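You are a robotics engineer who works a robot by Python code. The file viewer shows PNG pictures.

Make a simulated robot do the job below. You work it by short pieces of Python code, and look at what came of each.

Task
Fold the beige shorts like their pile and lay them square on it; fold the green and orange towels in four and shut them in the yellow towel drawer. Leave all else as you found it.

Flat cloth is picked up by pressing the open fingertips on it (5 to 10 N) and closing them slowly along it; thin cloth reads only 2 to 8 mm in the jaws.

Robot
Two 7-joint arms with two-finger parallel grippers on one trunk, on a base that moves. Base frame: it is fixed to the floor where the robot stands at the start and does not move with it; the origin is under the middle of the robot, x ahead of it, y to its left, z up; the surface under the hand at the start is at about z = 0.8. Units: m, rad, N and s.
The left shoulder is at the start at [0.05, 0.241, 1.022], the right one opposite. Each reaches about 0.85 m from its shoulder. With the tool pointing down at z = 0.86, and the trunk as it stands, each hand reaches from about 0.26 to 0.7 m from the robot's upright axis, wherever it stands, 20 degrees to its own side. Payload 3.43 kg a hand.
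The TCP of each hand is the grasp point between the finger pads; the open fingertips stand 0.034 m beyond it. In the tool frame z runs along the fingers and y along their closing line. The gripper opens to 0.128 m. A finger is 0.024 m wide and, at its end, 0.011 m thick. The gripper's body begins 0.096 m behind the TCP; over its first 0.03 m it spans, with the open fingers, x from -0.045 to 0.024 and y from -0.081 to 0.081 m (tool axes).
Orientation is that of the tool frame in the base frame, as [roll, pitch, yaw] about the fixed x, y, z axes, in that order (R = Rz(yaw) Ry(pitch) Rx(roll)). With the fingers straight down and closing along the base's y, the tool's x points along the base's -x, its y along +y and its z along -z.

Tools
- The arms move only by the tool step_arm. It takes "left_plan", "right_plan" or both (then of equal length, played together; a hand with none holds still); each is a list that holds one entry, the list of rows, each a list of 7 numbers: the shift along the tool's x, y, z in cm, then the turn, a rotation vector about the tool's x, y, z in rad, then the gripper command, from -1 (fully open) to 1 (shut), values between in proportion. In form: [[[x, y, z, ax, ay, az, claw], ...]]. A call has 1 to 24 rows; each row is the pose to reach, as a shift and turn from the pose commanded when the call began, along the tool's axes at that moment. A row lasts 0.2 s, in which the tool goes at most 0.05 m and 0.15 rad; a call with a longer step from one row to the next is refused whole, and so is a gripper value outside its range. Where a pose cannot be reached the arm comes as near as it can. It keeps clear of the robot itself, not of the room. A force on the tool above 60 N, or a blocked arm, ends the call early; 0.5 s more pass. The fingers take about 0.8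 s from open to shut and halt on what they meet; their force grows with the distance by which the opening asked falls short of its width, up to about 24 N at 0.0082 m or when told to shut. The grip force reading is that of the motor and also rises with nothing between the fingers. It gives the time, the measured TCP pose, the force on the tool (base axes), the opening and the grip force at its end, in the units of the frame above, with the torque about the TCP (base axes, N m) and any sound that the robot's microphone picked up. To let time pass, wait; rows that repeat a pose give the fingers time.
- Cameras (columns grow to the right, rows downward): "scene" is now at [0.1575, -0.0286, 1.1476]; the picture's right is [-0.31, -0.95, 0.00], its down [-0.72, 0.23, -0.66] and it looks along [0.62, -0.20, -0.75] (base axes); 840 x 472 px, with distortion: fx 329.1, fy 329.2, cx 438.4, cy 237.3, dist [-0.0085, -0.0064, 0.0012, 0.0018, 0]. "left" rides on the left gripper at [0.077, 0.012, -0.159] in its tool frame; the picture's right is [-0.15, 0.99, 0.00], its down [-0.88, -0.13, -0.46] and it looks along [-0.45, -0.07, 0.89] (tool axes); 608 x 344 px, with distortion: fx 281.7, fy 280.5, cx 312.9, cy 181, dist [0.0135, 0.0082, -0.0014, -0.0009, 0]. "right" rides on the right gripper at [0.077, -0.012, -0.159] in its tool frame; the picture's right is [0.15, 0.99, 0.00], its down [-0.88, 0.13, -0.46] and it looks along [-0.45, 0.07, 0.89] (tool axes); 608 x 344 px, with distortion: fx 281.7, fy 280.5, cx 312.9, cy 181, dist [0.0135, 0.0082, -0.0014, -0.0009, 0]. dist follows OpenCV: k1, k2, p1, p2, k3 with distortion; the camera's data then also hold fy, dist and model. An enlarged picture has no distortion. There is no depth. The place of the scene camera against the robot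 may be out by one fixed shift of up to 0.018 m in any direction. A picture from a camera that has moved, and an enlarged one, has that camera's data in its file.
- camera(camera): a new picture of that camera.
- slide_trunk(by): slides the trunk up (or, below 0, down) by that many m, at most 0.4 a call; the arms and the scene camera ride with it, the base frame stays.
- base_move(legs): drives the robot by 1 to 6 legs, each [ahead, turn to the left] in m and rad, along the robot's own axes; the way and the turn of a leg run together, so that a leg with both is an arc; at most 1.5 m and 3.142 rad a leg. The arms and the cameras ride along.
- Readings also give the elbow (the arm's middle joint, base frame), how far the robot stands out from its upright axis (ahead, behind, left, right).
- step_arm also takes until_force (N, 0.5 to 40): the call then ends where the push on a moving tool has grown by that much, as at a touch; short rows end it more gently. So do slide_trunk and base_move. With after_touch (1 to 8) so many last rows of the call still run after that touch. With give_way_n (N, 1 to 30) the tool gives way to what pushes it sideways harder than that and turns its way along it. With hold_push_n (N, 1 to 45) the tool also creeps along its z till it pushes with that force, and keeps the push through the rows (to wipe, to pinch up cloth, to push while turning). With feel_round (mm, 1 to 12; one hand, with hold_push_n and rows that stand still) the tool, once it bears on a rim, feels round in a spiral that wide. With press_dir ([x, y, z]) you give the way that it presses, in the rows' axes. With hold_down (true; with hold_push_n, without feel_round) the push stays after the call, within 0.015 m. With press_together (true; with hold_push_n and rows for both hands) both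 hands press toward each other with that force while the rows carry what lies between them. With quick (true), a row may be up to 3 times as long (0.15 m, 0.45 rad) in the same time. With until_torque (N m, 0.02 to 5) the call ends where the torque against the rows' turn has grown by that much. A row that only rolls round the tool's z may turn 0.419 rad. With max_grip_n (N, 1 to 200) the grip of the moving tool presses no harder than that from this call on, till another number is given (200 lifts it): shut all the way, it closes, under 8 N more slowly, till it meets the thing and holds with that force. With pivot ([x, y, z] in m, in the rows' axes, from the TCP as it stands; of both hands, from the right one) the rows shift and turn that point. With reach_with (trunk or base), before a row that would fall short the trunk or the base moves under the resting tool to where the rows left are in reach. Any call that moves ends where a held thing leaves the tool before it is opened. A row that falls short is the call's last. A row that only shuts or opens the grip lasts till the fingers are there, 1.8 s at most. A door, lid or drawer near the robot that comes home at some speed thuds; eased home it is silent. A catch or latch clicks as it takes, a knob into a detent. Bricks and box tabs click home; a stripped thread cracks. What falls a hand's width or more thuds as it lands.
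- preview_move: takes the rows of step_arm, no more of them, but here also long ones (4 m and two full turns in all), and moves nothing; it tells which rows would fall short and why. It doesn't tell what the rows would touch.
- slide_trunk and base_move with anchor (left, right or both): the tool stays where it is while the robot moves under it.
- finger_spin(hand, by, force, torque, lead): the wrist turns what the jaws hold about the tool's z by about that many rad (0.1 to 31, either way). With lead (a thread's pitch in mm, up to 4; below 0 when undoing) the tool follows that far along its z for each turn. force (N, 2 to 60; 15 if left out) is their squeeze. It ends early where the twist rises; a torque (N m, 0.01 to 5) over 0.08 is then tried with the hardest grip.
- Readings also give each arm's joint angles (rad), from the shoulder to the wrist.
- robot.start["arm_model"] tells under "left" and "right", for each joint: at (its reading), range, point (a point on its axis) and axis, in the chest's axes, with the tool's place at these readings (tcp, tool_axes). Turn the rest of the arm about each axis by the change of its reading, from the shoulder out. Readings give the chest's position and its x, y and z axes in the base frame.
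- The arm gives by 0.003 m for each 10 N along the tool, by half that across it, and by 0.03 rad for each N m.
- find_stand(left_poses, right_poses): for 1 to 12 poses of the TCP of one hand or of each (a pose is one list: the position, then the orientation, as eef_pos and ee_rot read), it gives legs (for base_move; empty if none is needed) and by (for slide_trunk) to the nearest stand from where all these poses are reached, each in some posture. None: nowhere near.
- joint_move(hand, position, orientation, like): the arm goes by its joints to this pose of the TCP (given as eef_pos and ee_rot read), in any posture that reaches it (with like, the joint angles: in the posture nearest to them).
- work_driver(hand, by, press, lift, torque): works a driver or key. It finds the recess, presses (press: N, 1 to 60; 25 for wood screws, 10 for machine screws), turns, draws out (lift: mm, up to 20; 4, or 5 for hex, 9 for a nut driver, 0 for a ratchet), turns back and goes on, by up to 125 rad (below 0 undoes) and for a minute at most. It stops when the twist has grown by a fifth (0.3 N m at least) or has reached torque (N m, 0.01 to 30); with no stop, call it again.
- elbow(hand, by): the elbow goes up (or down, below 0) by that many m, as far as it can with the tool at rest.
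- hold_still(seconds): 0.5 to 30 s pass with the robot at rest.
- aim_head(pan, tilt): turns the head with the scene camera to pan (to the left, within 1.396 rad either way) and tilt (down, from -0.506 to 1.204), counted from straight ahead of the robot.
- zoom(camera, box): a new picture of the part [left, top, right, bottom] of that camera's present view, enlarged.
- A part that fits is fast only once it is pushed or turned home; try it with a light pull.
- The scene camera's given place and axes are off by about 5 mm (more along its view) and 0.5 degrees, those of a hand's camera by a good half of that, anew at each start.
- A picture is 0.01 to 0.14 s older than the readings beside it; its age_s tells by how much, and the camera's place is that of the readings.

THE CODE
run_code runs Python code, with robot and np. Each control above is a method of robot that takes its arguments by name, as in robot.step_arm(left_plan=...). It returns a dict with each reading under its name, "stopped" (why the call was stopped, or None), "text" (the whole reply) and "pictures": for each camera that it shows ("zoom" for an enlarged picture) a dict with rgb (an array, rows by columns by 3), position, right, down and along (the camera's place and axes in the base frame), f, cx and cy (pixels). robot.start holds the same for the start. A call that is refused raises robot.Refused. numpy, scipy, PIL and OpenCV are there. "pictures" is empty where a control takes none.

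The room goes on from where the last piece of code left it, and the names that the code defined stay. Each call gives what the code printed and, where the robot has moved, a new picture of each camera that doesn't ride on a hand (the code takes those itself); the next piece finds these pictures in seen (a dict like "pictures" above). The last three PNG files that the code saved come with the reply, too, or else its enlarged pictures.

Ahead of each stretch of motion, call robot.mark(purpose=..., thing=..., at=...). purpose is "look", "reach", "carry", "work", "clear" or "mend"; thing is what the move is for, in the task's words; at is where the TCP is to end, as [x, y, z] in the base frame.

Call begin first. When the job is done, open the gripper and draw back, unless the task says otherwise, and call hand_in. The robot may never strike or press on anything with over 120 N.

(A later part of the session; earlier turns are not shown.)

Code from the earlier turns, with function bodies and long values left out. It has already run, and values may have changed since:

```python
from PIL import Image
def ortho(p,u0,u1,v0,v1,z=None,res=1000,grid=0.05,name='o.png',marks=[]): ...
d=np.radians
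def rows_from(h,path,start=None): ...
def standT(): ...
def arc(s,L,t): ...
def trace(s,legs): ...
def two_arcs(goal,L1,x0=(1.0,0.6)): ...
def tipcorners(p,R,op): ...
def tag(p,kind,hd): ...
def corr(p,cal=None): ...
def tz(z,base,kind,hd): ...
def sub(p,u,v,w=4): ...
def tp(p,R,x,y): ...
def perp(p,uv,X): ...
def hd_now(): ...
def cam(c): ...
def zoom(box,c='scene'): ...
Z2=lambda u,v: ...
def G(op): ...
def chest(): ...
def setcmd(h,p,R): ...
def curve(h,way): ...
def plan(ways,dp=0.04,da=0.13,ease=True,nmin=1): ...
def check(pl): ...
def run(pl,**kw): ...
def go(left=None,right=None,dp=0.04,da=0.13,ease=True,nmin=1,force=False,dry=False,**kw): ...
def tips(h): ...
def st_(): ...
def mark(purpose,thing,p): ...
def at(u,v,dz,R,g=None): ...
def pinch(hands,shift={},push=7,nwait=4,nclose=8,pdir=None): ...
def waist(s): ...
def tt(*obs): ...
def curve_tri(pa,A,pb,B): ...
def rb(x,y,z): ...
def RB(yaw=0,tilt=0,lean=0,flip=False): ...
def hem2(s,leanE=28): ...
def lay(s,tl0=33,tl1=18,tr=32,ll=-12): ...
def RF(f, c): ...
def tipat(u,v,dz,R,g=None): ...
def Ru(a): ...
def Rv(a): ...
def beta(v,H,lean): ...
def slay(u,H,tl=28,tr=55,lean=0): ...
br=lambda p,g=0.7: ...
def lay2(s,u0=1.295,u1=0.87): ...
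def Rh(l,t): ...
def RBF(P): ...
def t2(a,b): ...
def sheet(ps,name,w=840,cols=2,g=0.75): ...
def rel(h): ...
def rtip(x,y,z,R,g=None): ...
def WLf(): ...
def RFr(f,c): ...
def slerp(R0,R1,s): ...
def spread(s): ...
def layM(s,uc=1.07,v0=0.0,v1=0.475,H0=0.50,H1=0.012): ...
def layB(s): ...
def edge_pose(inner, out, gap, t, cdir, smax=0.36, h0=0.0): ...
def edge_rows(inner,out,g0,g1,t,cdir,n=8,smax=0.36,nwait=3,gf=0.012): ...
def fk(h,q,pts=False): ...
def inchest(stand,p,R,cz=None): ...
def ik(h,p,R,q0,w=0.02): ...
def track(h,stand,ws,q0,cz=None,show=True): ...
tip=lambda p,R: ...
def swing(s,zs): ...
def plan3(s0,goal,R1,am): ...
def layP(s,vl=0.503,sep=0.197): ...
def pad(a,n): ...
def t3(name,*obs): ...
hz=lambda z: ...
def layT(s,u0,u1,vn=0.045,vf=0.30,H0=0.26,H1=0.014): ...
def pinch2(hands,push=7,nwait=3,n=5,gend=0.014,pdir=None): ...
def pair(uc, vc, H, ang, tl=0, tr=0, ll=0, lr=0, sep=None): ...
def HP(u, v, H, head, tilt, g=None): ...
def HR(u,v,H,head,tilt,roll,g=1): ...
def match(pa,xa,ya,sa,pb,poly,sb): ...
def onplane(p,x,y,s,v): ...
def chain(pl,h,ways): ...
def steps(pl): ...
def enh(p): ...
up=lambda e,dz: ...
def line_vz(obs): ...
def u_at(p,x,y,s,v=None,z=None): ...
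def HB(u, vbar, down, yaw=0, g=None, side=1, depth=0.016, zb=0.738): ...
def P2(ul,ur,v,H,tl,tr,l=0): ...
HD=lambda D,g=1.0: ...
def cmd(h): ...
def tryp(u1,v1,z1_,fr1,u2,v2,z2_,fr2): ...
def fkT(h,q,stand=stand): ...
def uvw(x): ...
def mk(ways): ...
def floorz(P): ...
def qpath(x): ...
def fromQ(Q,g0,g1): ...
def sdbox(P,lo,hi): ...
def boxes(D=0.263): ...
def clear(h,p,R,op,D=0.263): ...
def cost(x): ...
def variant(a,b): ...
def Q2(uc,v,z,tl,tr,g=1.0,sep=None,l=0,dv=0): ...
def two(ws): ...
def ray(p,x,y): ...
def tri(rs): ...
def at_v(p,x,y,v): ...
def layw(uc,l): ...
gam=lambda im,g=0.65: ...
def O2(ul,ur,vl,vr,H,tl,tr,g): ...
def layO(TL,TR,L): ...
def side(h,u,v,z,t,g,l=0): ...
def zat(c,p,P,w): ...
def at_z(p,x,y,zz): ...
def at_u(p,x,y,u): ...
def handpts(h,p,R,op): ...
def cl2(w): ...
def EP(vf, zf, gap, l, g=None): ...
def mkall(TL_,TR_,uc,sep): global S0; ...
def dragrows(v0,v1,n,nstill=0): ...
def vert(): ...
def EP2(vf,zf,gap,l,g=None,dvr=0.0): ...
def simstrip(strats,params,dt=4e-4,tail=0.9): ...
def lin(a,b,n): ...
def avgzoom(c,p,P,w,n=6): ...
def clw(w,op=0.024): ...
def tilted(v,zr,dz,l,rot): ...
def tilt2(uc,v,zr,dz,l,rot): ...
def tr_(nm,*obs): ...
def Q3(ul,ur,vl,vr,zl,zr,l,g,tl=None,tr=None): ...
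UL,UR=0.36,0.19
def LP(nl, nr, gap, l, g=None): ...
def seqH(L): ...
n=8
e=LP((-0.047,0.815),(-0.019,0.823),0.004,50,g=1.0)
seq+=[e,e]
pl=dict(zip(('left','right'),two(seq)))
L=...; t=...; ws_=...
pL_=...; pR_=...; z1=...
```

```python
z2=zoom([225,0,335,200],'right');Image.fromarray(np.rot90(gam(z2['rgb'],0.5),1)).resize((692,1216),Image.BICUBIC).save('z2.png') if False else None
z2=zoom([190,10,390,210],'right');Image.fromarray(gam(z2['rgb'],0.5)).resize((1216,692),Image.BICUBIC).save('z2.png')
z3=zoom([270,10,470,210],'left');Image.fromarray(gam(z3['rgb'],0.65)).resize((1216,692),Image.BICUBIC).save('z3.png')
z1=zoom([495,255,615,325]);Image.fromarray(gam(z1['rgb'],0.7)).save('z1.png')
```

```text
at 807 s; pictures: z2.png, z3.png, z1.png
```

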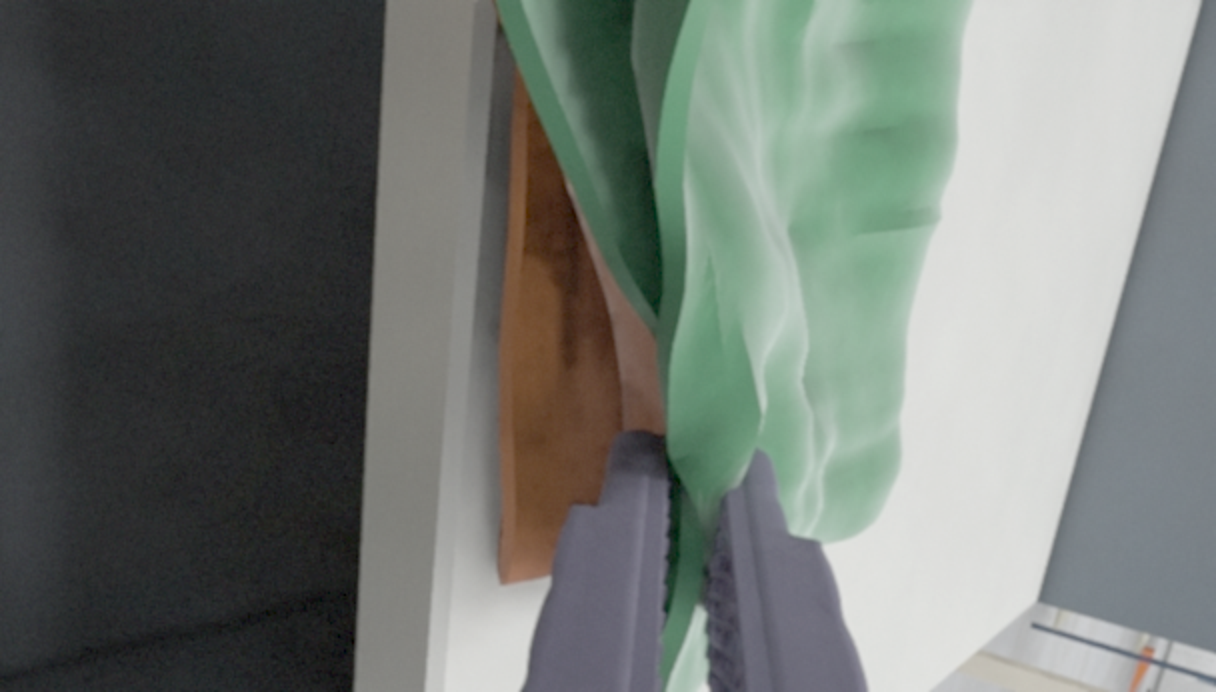

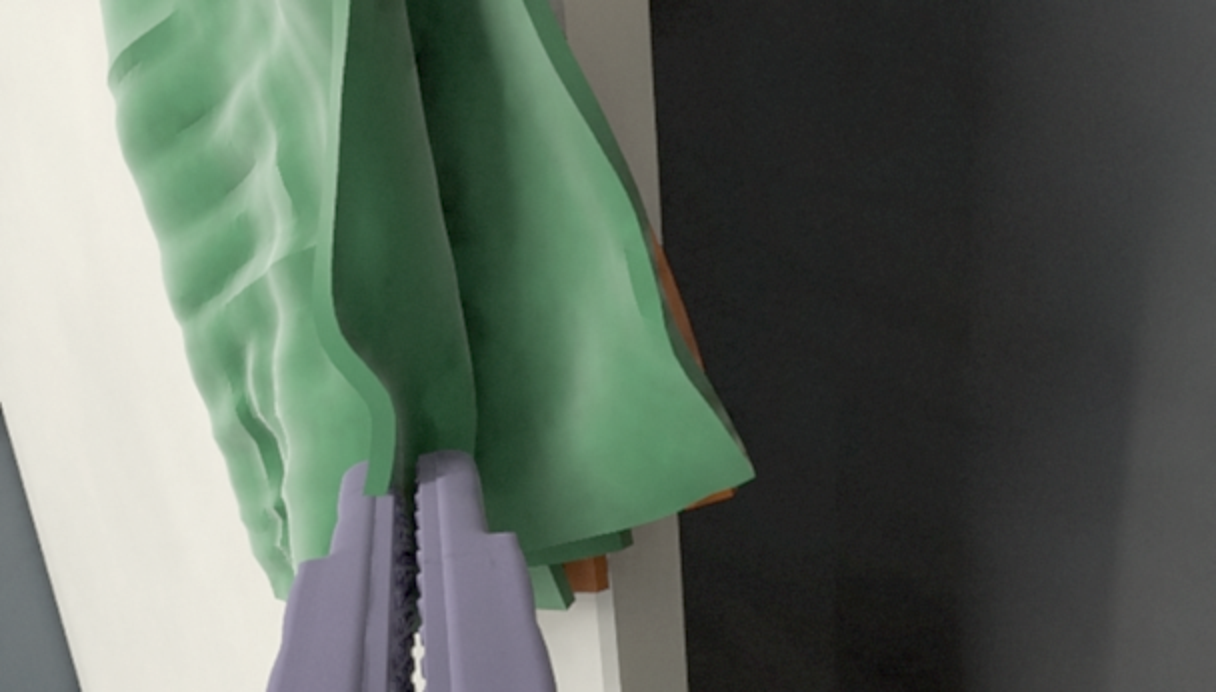

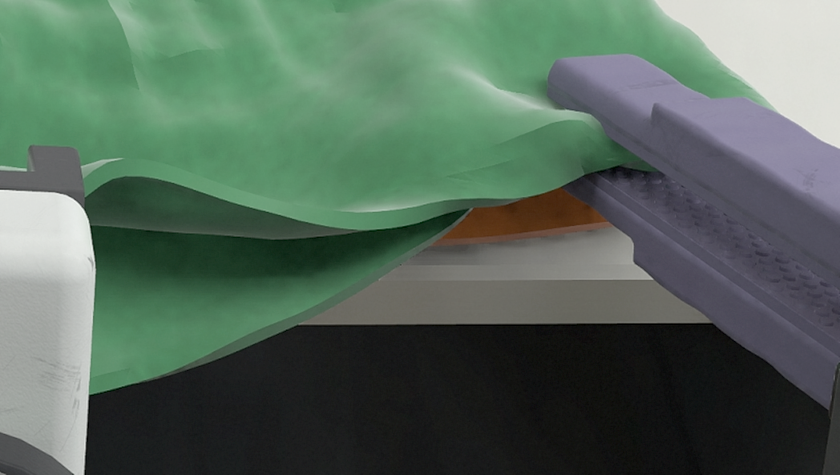

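```python
def FP(fl,fr,gap,l,g=None):
    # upper (far) pad's tip edge at fl=(v,z) for the left hand, fr for the right
    c,s=np.cos(d(l))*gap/2,np.sin(d(l))*gap/2
    return Q3(UL,UR,fl[0]-c,fr[0]-c,fl[1]-s,fr[1]-s,l,G(gap) if g is None else g)
seq=[FP((0.001,0.859),(0.024,0.855),0.012,55,g=G(0.02)),FP((0.007,0.866),(0.03,0.863),0.024,50,g=G(0.036)),FP((0.014,0.873),(0.037,0.871),0.04,43,g=G(0.056)),FP((0.023,0.878),(0.045,0.877),0.06,36,g=G(0.078)),FP((0.03,0.878),(0.051,0.877),0.082,30,g=G(0.1)),FP((0.034,0.877),(0.054,0.875),0.102,26,g=G(0.115)),FP((0.036,0.874),(0.055,0.872),0.115,25),FP((0.036,0.872),(0.055,0.87),0.115,25)]
pl=dict(zip(('left','right'),two(seq)));t=check(pl);print(t,steps(pl))
if 'every row' in t:
    mark('mend','green towel',seq[-1][1][0]);run(pl);st_()
    pL_=cam('left');pR_=cam('right');Image.fromarray(gam(np.vstack([pL_['rgb'],pR_['rgb']]),0.75)).resize((912,1032),Image.BICUBIC).save('h.png')
    z1=zoom([440,205,640,335]);Image.fromarray(gam(z1['rgb'],0.8)).save('z1.png')
    ortho(z1,0.1,0.46,-0.1,0.18,0.82,2400,0.05,'a.png')
```

```text
every row is in reach {'left': (np.float64(0.006), 0.122), 'right': (np.float64(0.007), 0.122)}
t 809.3 stand [ 0.4458 -0.4629  0.0044] chest z 1.2143
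  left tip [ 0.3694 -0.0158  0.8465] F [0.2, -2.6, -0.1] open 0.115 ff 0.1 q [1.442, 0.07, -1.845, 1.751, -2.227, 1.272, 0.25]
  right tip [0.1795 0.0035 0.8435] F [-0.1, 1.2, 0.8] open 0.1147 ff 0.1 q [0.126, 0.518, -0.131, 2.128, -2.555, 1.637, -1.185]
at 809 s; pictures: scene, h.png, z1.png, a.png
```

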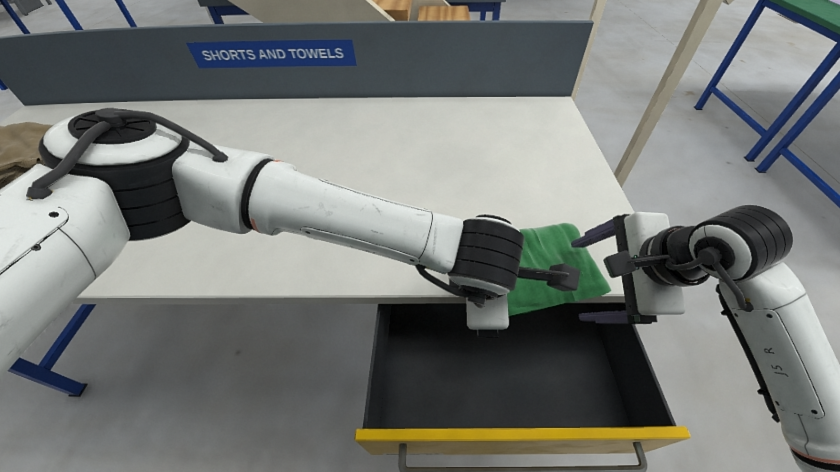

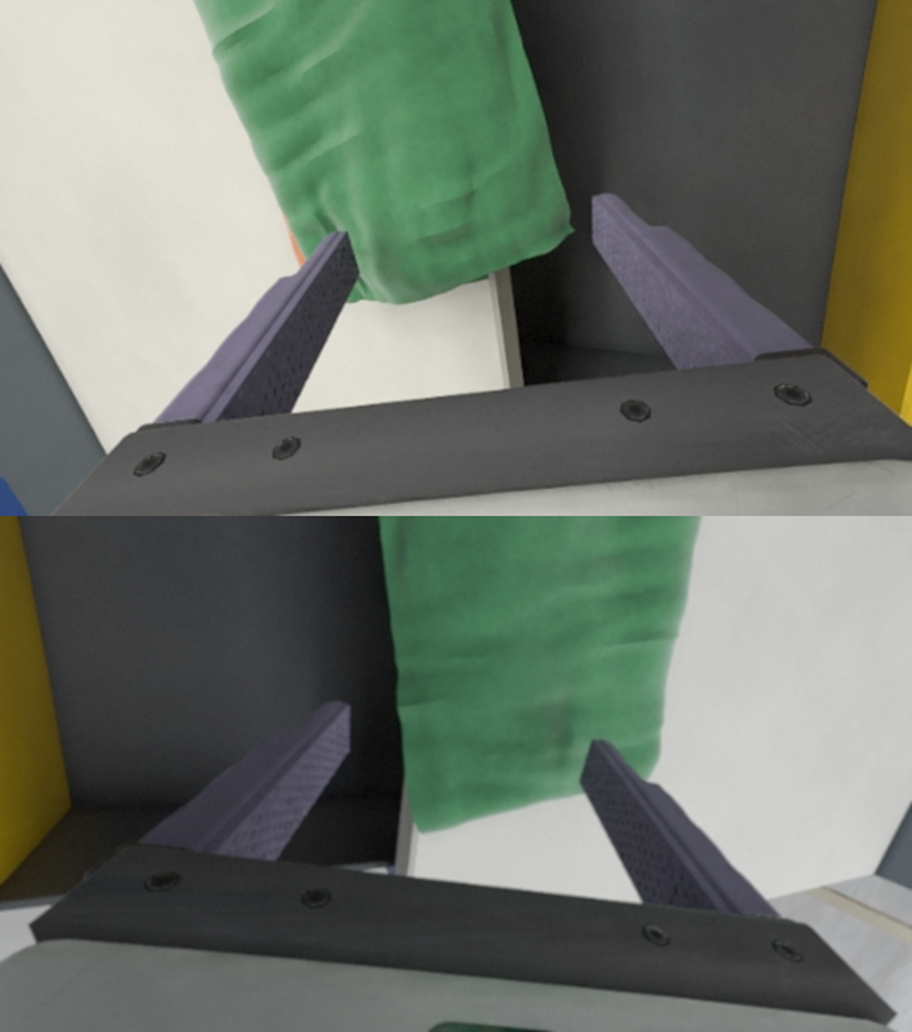

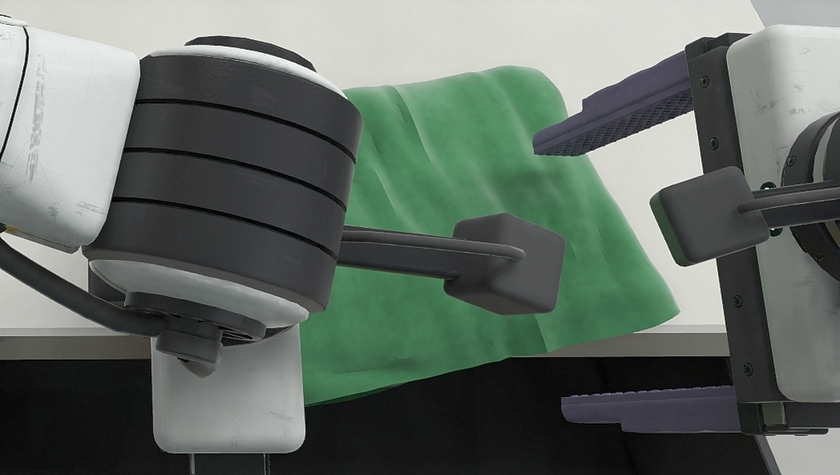

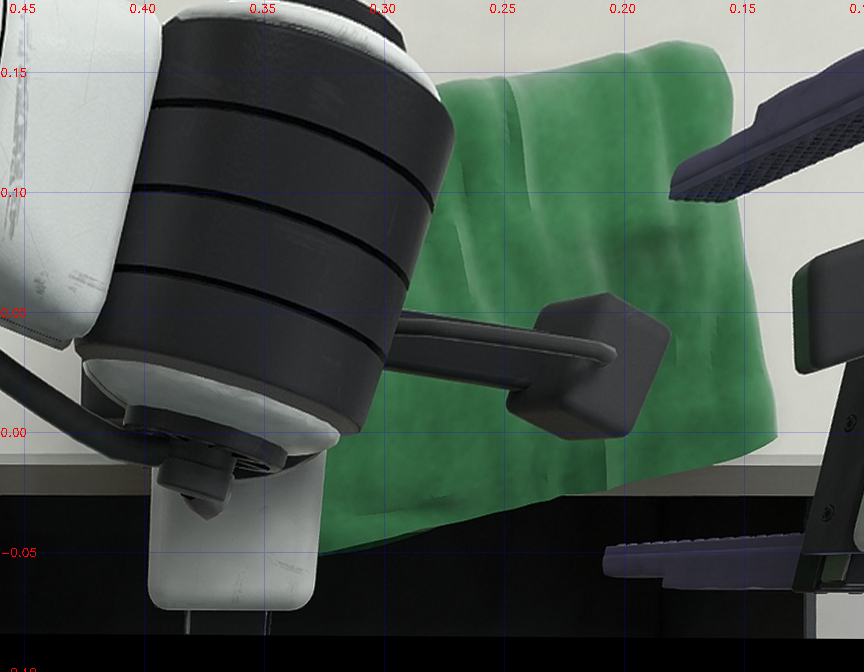

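```python
k=z3['rgb'].shape[1]/1216
for nm,x,y,zz in(('G top inner (before)',755,475,0.812),('G low inner',630,535,0.822),('G low outer',570,605,0.816),('O low inner',608,590,0.802),('O up',735,492,0.797)):
    print(nm,at_z(z3,x*k,y*k,zz))
z3n=zoom([200,60,440,230],'left');Image.fromarray(gam(z3n['rgb'],0.7)).resize((1216,692),Image.BICUBIC).save('z3.png')
ortho(pL_,0.25,0.45,-0.09,0.16,0.815,2600,0.05,'a.png');ortho(pR_,0.1,0.3,-0.09,0.18,0.825,2600,0.05,'b.png');None
```

```text
G top inner (before) [ 0.358 -0.06   0.812]
G low inner [ 0.371 -0.037  0.822]
G low outer [ 0.395 -0.009  0.816]
O low inner [ 0.396 -0.007  0.802]
O up [ 0.368 -0.042  0.797]
at 809 s; pictures: z3.png, a.png, b.png
```

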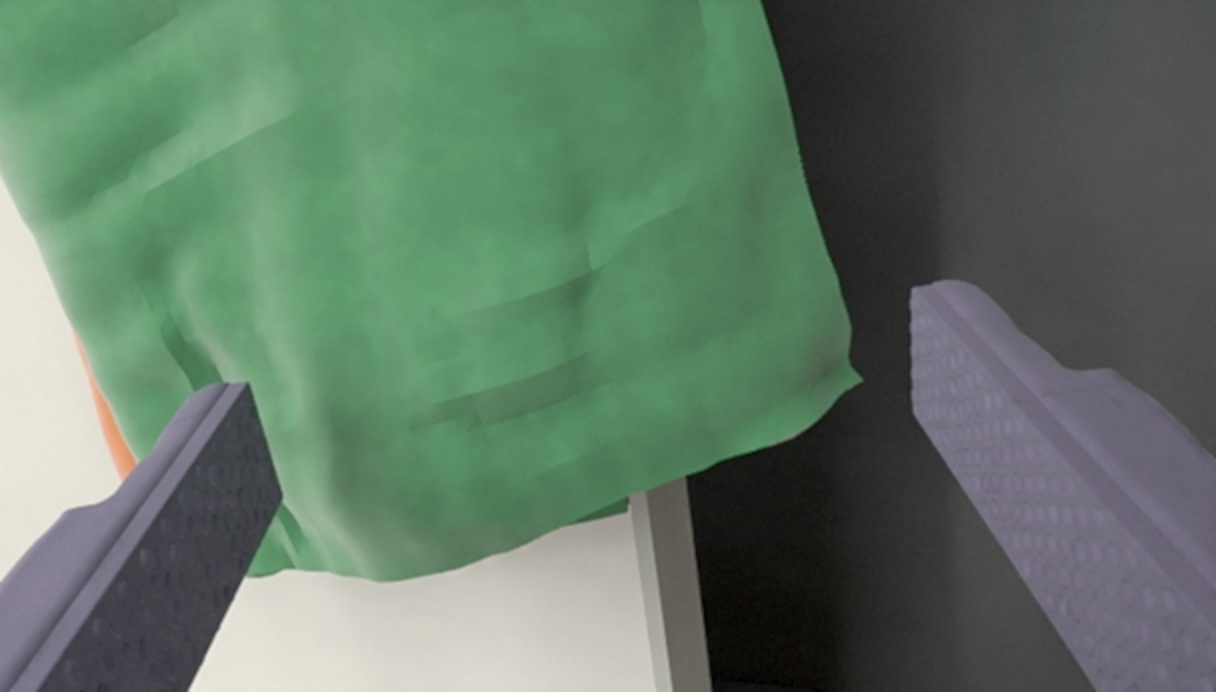

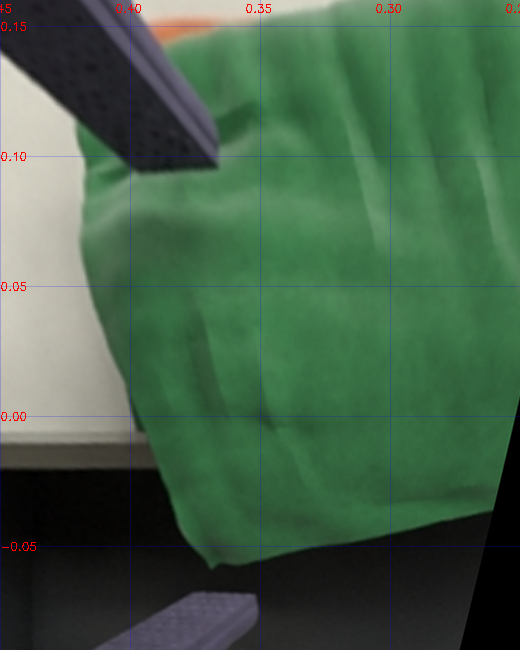

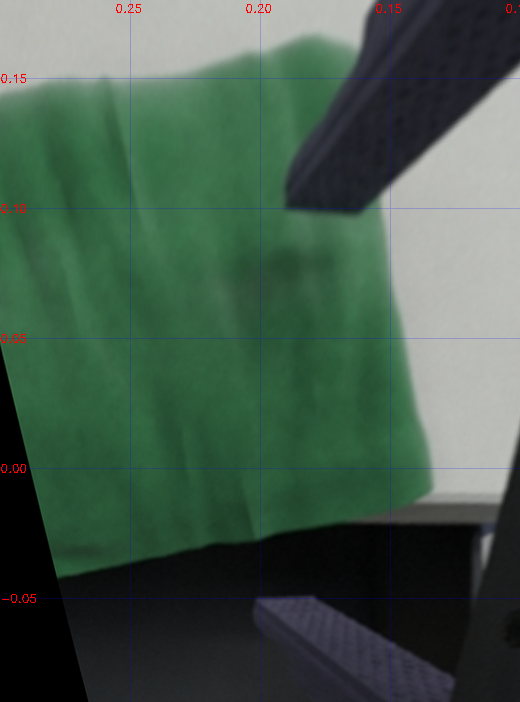

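```python
UL,UR=0.342,0.175;TL,TR=3,14
def graspG():
    a=[LP((-0.075,0.80),(-0.05,0.80),0.095,40),LP((-0.062,0.787),(-0.035,0.79),0.085,49),LP((-0.037,0.788),(-0.012,0.792),0.085,50)]
    b=[LP((-0.036,0.815),(-0.01,0.815),0.07,50),LP((-0.034,0.834),(-0.004,0.83),0.055,50),LP((-0.028,0.837),(0.003,0.834),0.04,50),LP((-0.028,0.837),(0.003,0.834),0.007,50)]
    return a,b
S0=0.168;ucY=0.265
def lift_(): return [Q3(UL,UR,0.01,0.04,0.91,0.91,40,1),Q3(UL+0.002,UR+0.002,0.06,0.085,0.97,0.97,28,1),Q3(UL+0.004,UR+0.004,0.04,0.06,1.04,1.04,15,1),Q2(ucY,0.0,1.105,TL+2,TR-2,l=5,dv=-0.008),Q2(ucY,-0.07,1.10,TL+3,TR-3,l=-5),Q2(ucY,-0.15,1.0,6,11,l=-18),Q2(ucY,-0.18,0.925,6,11,l=-25)]
lay1=[Q2(ucY,-0.13,0.86,6,11,l=-20),Q2(ucY,-0.04,0.76,6,11,l=5),Q2(ucY,-0.1,0.745,6,11,l=18),Q2(ucY,-0.145,0.705,6,11,l=12),Q2(ucY,-0.168,0.665,6,11,l=0)]
a,b=graspG()
for nm,w in(('grasp',a+b),('lift',a+b+lift_()),('all',a+b+lift_()+lay1)):
    print(nm,check(plan(dict(zip(('left','right'),two(w))))))
print([round(float(min(min(clear(h,e[0],e[1],0.064*(1-e[2])).values()) for h,e in zip(('left','right'),w))),3) for w in a+b+lay1])
```

```text
grasp every row is in reach
lift every row is in reach
all every row is in reach
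[0.048, 0.032, 0.009, 0.015, 0.022, 0.024, 0.024, 0.119, 0.029, 0.069, 0.032, 0.017]
at 809 s; pictures: scene
```

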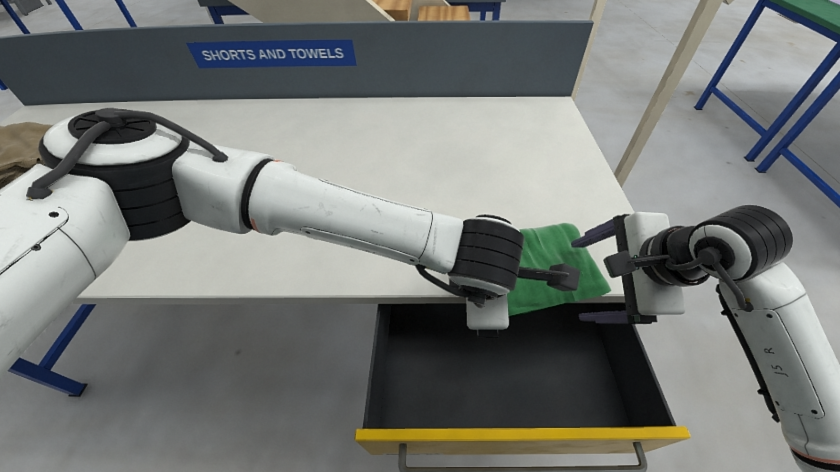

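```python
a=[LP((-0.075,0.80),(-0.05,0.80),0.095,40),LP((-0.064,0.787),(-0.037,0.79),0.085,49),LP((-0.037,0.788),(-0.014,0.792),0.085,50)]
b=[LP((-0.036,0.815),(-0.011,0.815),0.07,50),LP((-0.034,0.833),(-0.004,0.829),0.055,50),LP((-0.029,0.836),(0.003,0.833),0.04,50)]
mark('mend','green towel',b[-1][1][0])
go(*two(a+b),dp=0.016,da=0.09);st_()
pL_=cam('left');pR_=cam('right')
z2=zoom([170,30,450,260],'right');Image.fromarray(gam(z2['rgb'],0.6)).resize((1216,692),Image.BICUBIC).save('z2.png')
z3=zoom([200,30,480,260],'left');Image.fromarray(gam(z3['rgb'],0.7)).resize((1216,692),Image.BICUBIC).save('z3.png')
z1=zoom([440,205,640,335]);Image.fromarray(gam(z1['rgb'],0.8)).save('z1.png')
```

```text
t 811.6 stand [ 0.4458 -0.463   0.0044] chest z 1.2137
  left tip [ 0.3444 -0.0153  0.8509] F [-0.9, -2.9, -0.8] open 0.0398 ff 0.1 q [1.407, -0.194, -2.079, 1.744, -2.618, 1.571, 0.621]
  right tip [0.1634 0.0183 0.8463] F [-1.8, 3.0, 1.2] open 0.0394 ff 0.0 q [-0.304, 0.492, 0.075, 2.192, -2.557, 0.939, -1.468]
at 812 s; pictures: scene, z2.png, z3.png, z1.png
```

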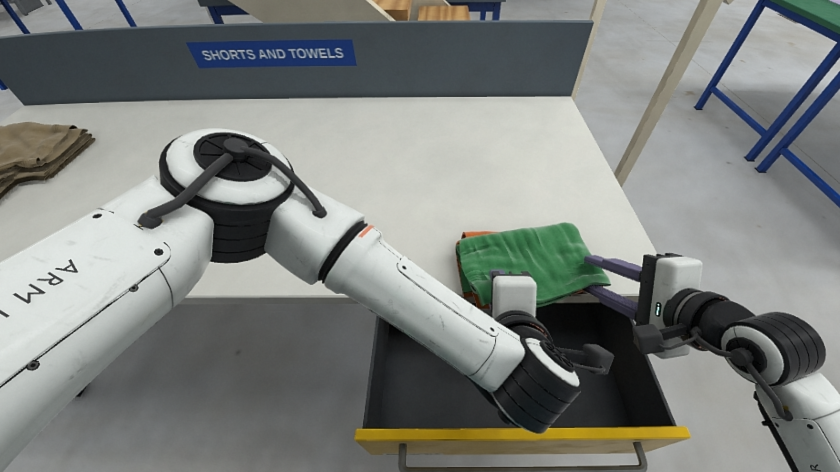

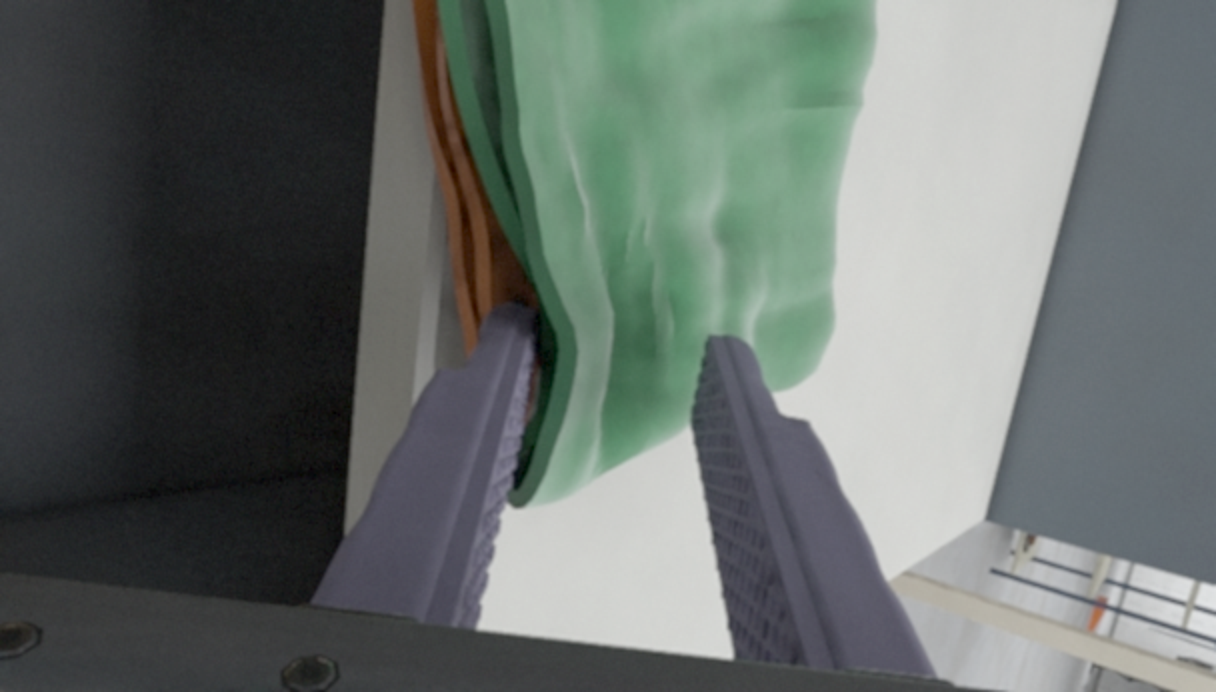

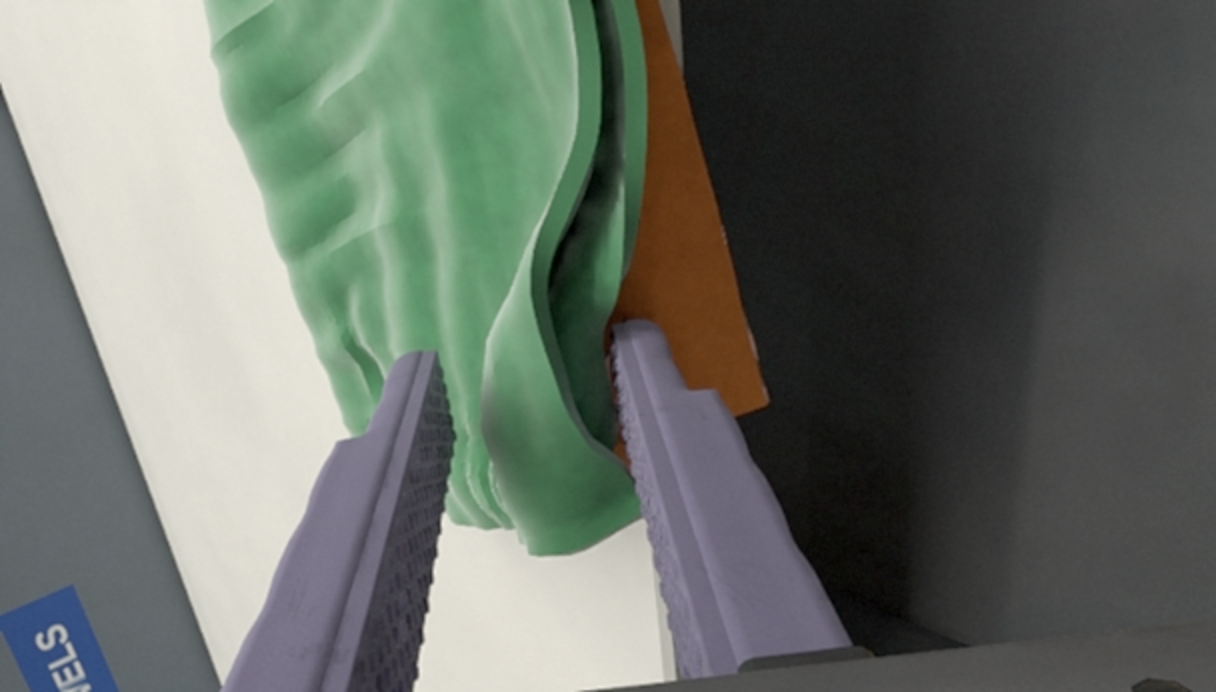

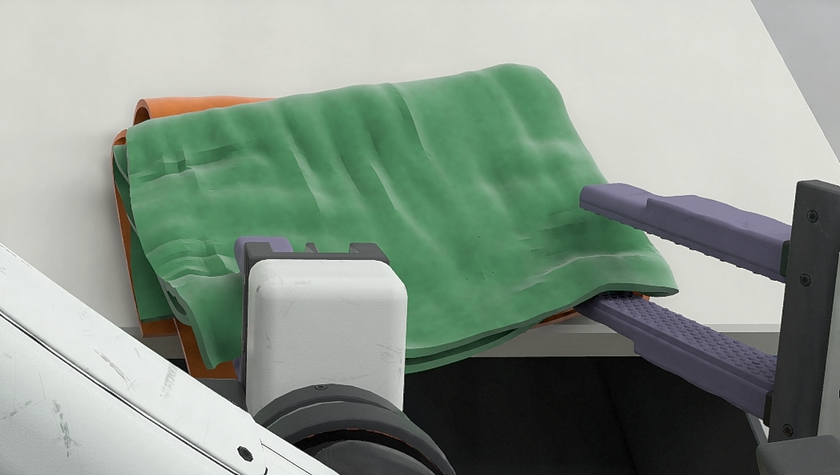

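```python
seq=[LP((-0.029,0.837),(0.006,0.834),0.03,50),LP((-0.029,0.838),(0.008,0.835),0.02,50),LP((-0.029,0.838),(0.009,0.836),0.011,50),LP((-0.029,0.838),(0.009,0.836),0.007,50,g=1.0),LP((-0.029,0.838),(0.009,0.836),0.007,50,g=1.0)]
pl=dict(zip(('left','right'),two(seq)));t=check(pl);print(t)
if 'every row' in t:
    run(pl);st_()
    pL_=cam('left');pR_=cam('right')
    z2=zoom([200,60,420,240],'right');Image.fromarray(gam(z2['rgb'],0.6)).resize((1216,692),Image.BICUBIC).save('z2.png')
    z3=zoom([210,60,430,240],'left');Image.fromarray(gam(z3['rgb'],0.7)).resize((1216,692),Image.BICUBIC).save('z3.png')
    z1=zoom([445,255,545,325]);Image.fromarray(gam(z1['rgb'],0.7)).save('z1.png')
```

```text
every row is in reach
t 813.2 stand [ 0.4458 -0.463   0.0044] chest z 1.2138
  left tip [ 0.3444 -0.0267  0.8398] F [0.2, -2.9, -0.1] open 0.0086 ff 24.3 q [1.377, -0.211, -2.103, 1.742, -2.639, 1.588, 0.651]
  right tip [0.1635 0.0134 0.8368] F [-1.4, 2.7, 1.9] open 0.005 ff 23.9 q [-0.33, 0.487, 0.073, 2.182, -2.559, 0.908, -1.48]
at 813 s; pictures: scene, z2.png, z3.png, z1.png
```

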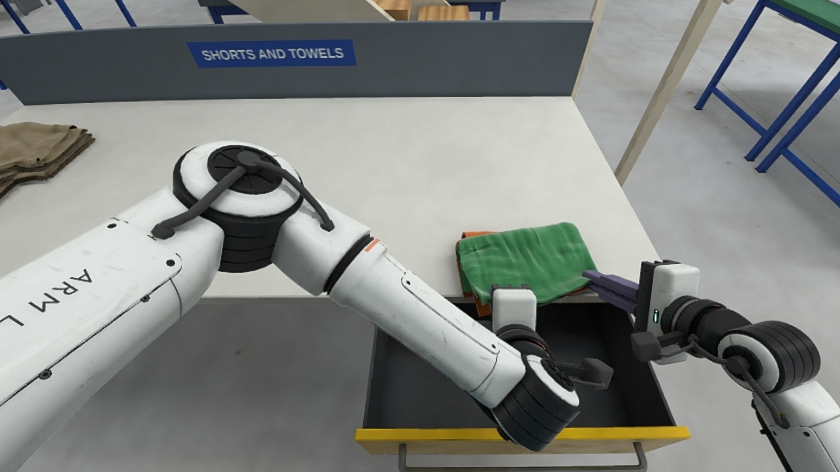

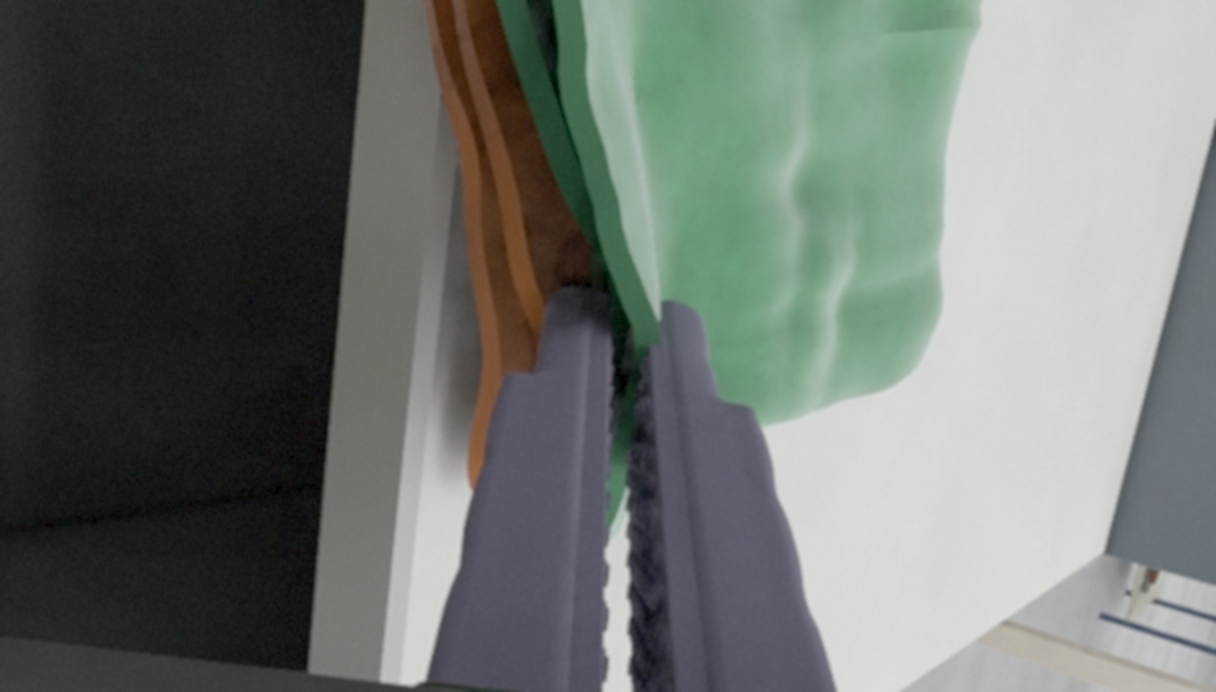

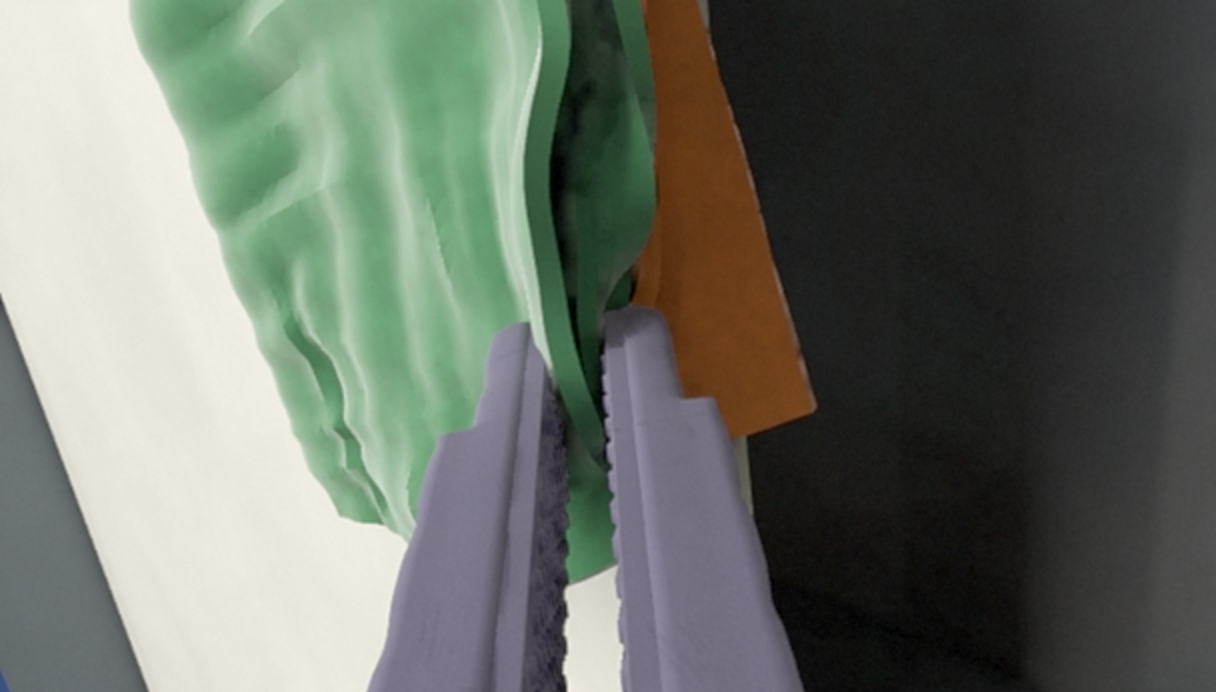

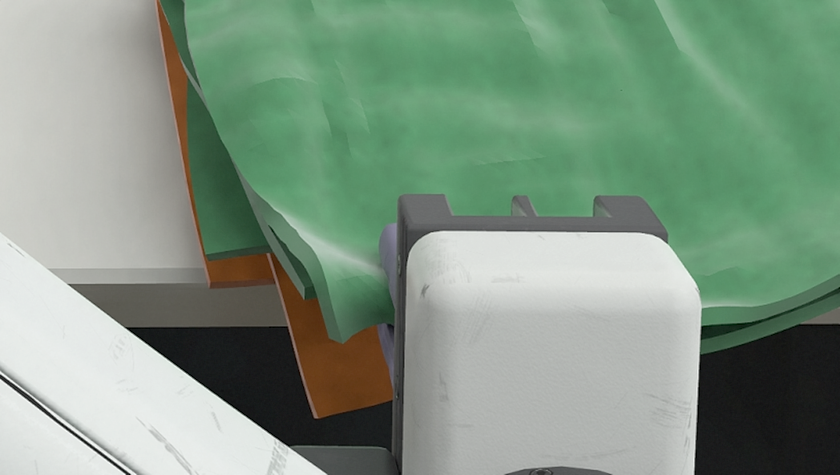

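```python
ws_=[LP((-0.018,0.875),(0.019,0.873),0.007,50,g=1.0)]
mark('mend','green towel',ws_[-1][1][0])
go(*two(ws_),dp=0.012);st_()
pL_=cam('left');pR_=cam('right')
z2=zoom([170,30,450,260],'right');Image.fromarray(gam(z2['rgb'],0.6)).resize((1216,692),Image.BICUBIC).save('z2.png')
z3=zoom([200,30,480,260],'left');Image.fromarray(gam(z3['rgb'],0.65)).resize((1216,692),Image.BICUBIC).save('z3.png')
z1=zoom([440,230,560,320]);Image.fromarray(gam(z1['rgb'],0.7)).save('z1.png')
```

```text
t 814.5 stand [ 0.4458 -0.463   0.0044] chest z 1.2137
  left tip [ 0.3449 -0.0155  0.877 ] F [-1.4, -2.1, -1.2] open 0.0086 ff 23.8 q [1.452, -0.178, -2.026, 1.794, -2.578, 1.604, 0.6]
  right tip [0.1631 0.0232 0.8738] F [-1.7, 2.9, 0.0] open 0.005 ff 24.2 q [-0.255, 0.522, 0.091, 2.241, -2.538, 1.026, -1.419]
at 814 s; pictures: scene, z2.png, z3.png, z1.png
```

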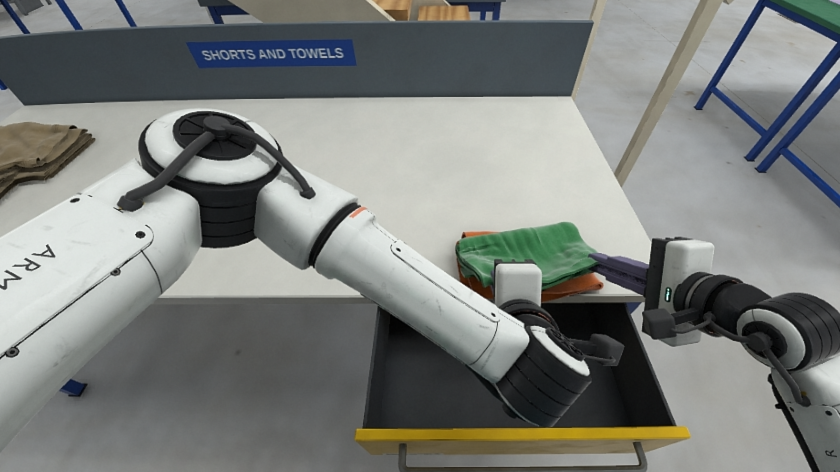

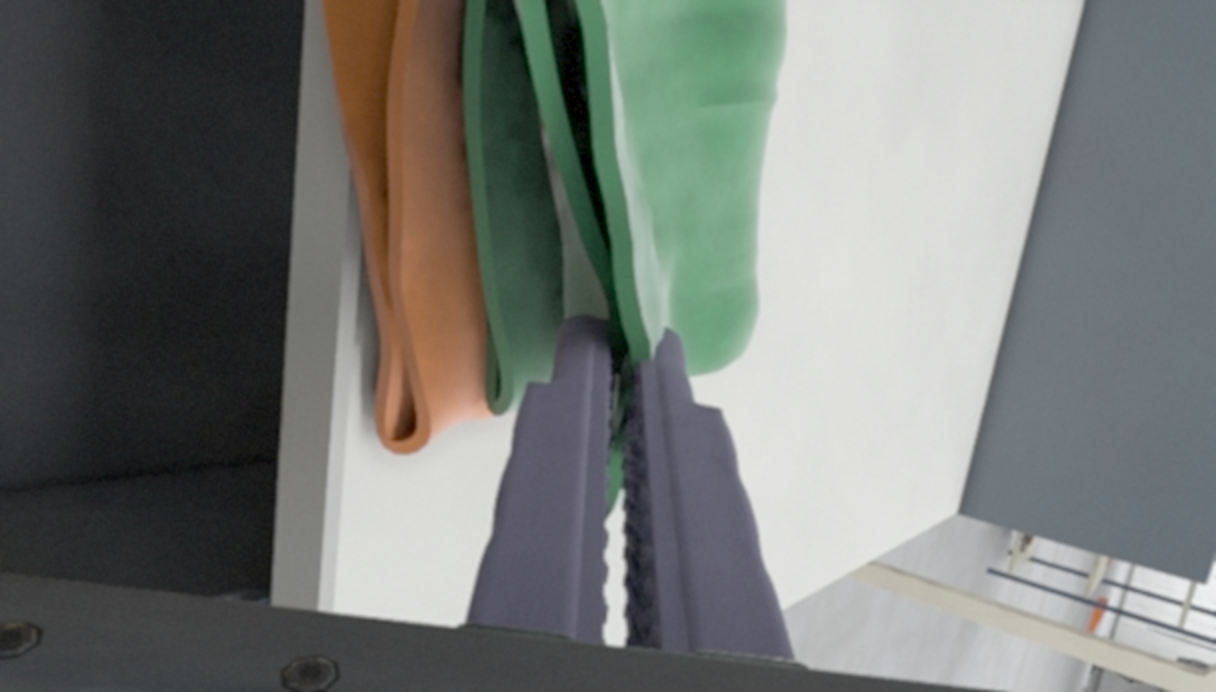

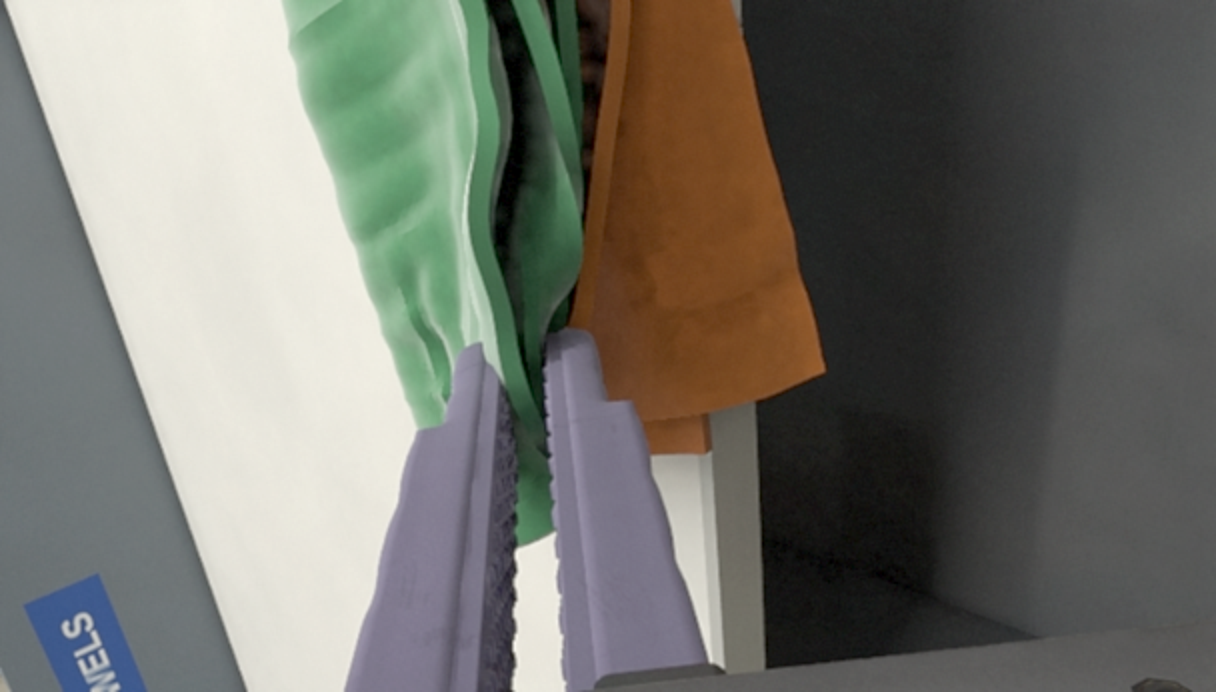

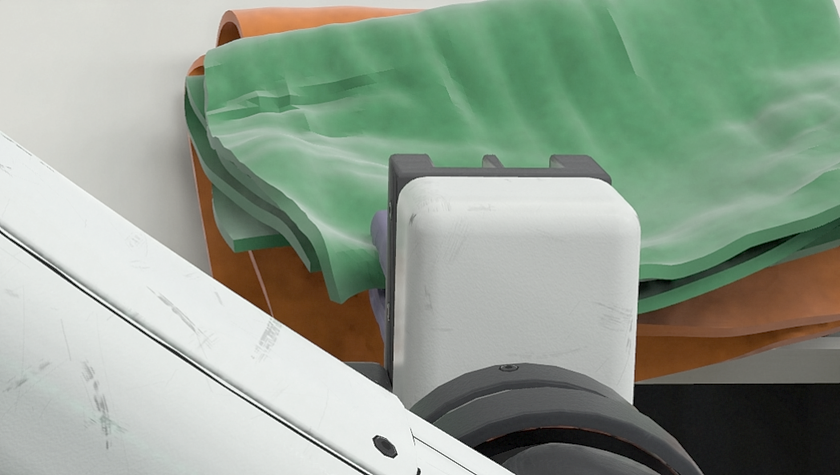

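```python
def LPg(nl,nr,gl,gr,l,cl_=None,cr_=None):
    a=LP(nl,nr,gl,l,g=cl_)[0];b=LP(nl,nr,gr,l,g=cr_)[1];return a,b
NR=(0.009,0.838)
seq=[LPg((-0.021,0.864),(0.016,0.863),0.007,0.007,50,1.0,1.0),LPg((-0.026,0.846),(0.012,0.848),0.007,0.007,50,1.0,1.0),LPg((-0.029,0.832),NR,0.007,0.007,50,1.0,1.0),
     LPg((-0.03,0.828),NR,0.014,0.007,50,G(0.024),1.0),LPg((-0.031,0.826),NR,0.024,0.007,50,G(0.03),1.0),LPg((-0.034,0.826),NR,0.03,0.007,50,None,1.0),LPg((-0.038,0.826),NR,0.03,0.007,50,None,1.0),LPg((-0.041,0.827),NR,0.03,0.007,50,None,1.0)]
pl=dict(zip(('left','right'),two(seq)));t=check(pl);print(t,steps(pl))
if 'every row' in t:
    mark('mend','green towel',seq[-1][0][0]);run(pl);st_()
    z3=zoom([230,50,450,230],'left');Image.fromarray(gam(z3['rgb'],0.65)).resize((1216,692),Image.BICUBIC).save('z3.png')
    z1=zoom([445,255,545,325]);Image.fromarray(gam(z1['rgb'],0.7)).save('z1.png')
```

```text
every row is in reach {'left': (np.float64(0.019), 0.0), 'right': (np.float64(0.016), 0.0)}
t 817.0 stand [ 0.4458 -0.463   0.0044] chest z 1.2136
  left tip [ 0.3447 -0.031   0.8375] F [-0.2, -4.0, 0.2] open 0.0297 ff 0.1 q [1.368, -0.216, -2.108, 1.745, -2.642, 1.6, 0.658]
  right tip [0.1636 0.0138 0.8386] F [-2.1, 3.9, -0.4] open 0.005 ff 23.8 q [-0.326, 0.483, 0.075, 2.187, -2.559, 0.916, -1.482]
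at 817 s; pictures: scene, z3.png, z1.png
```

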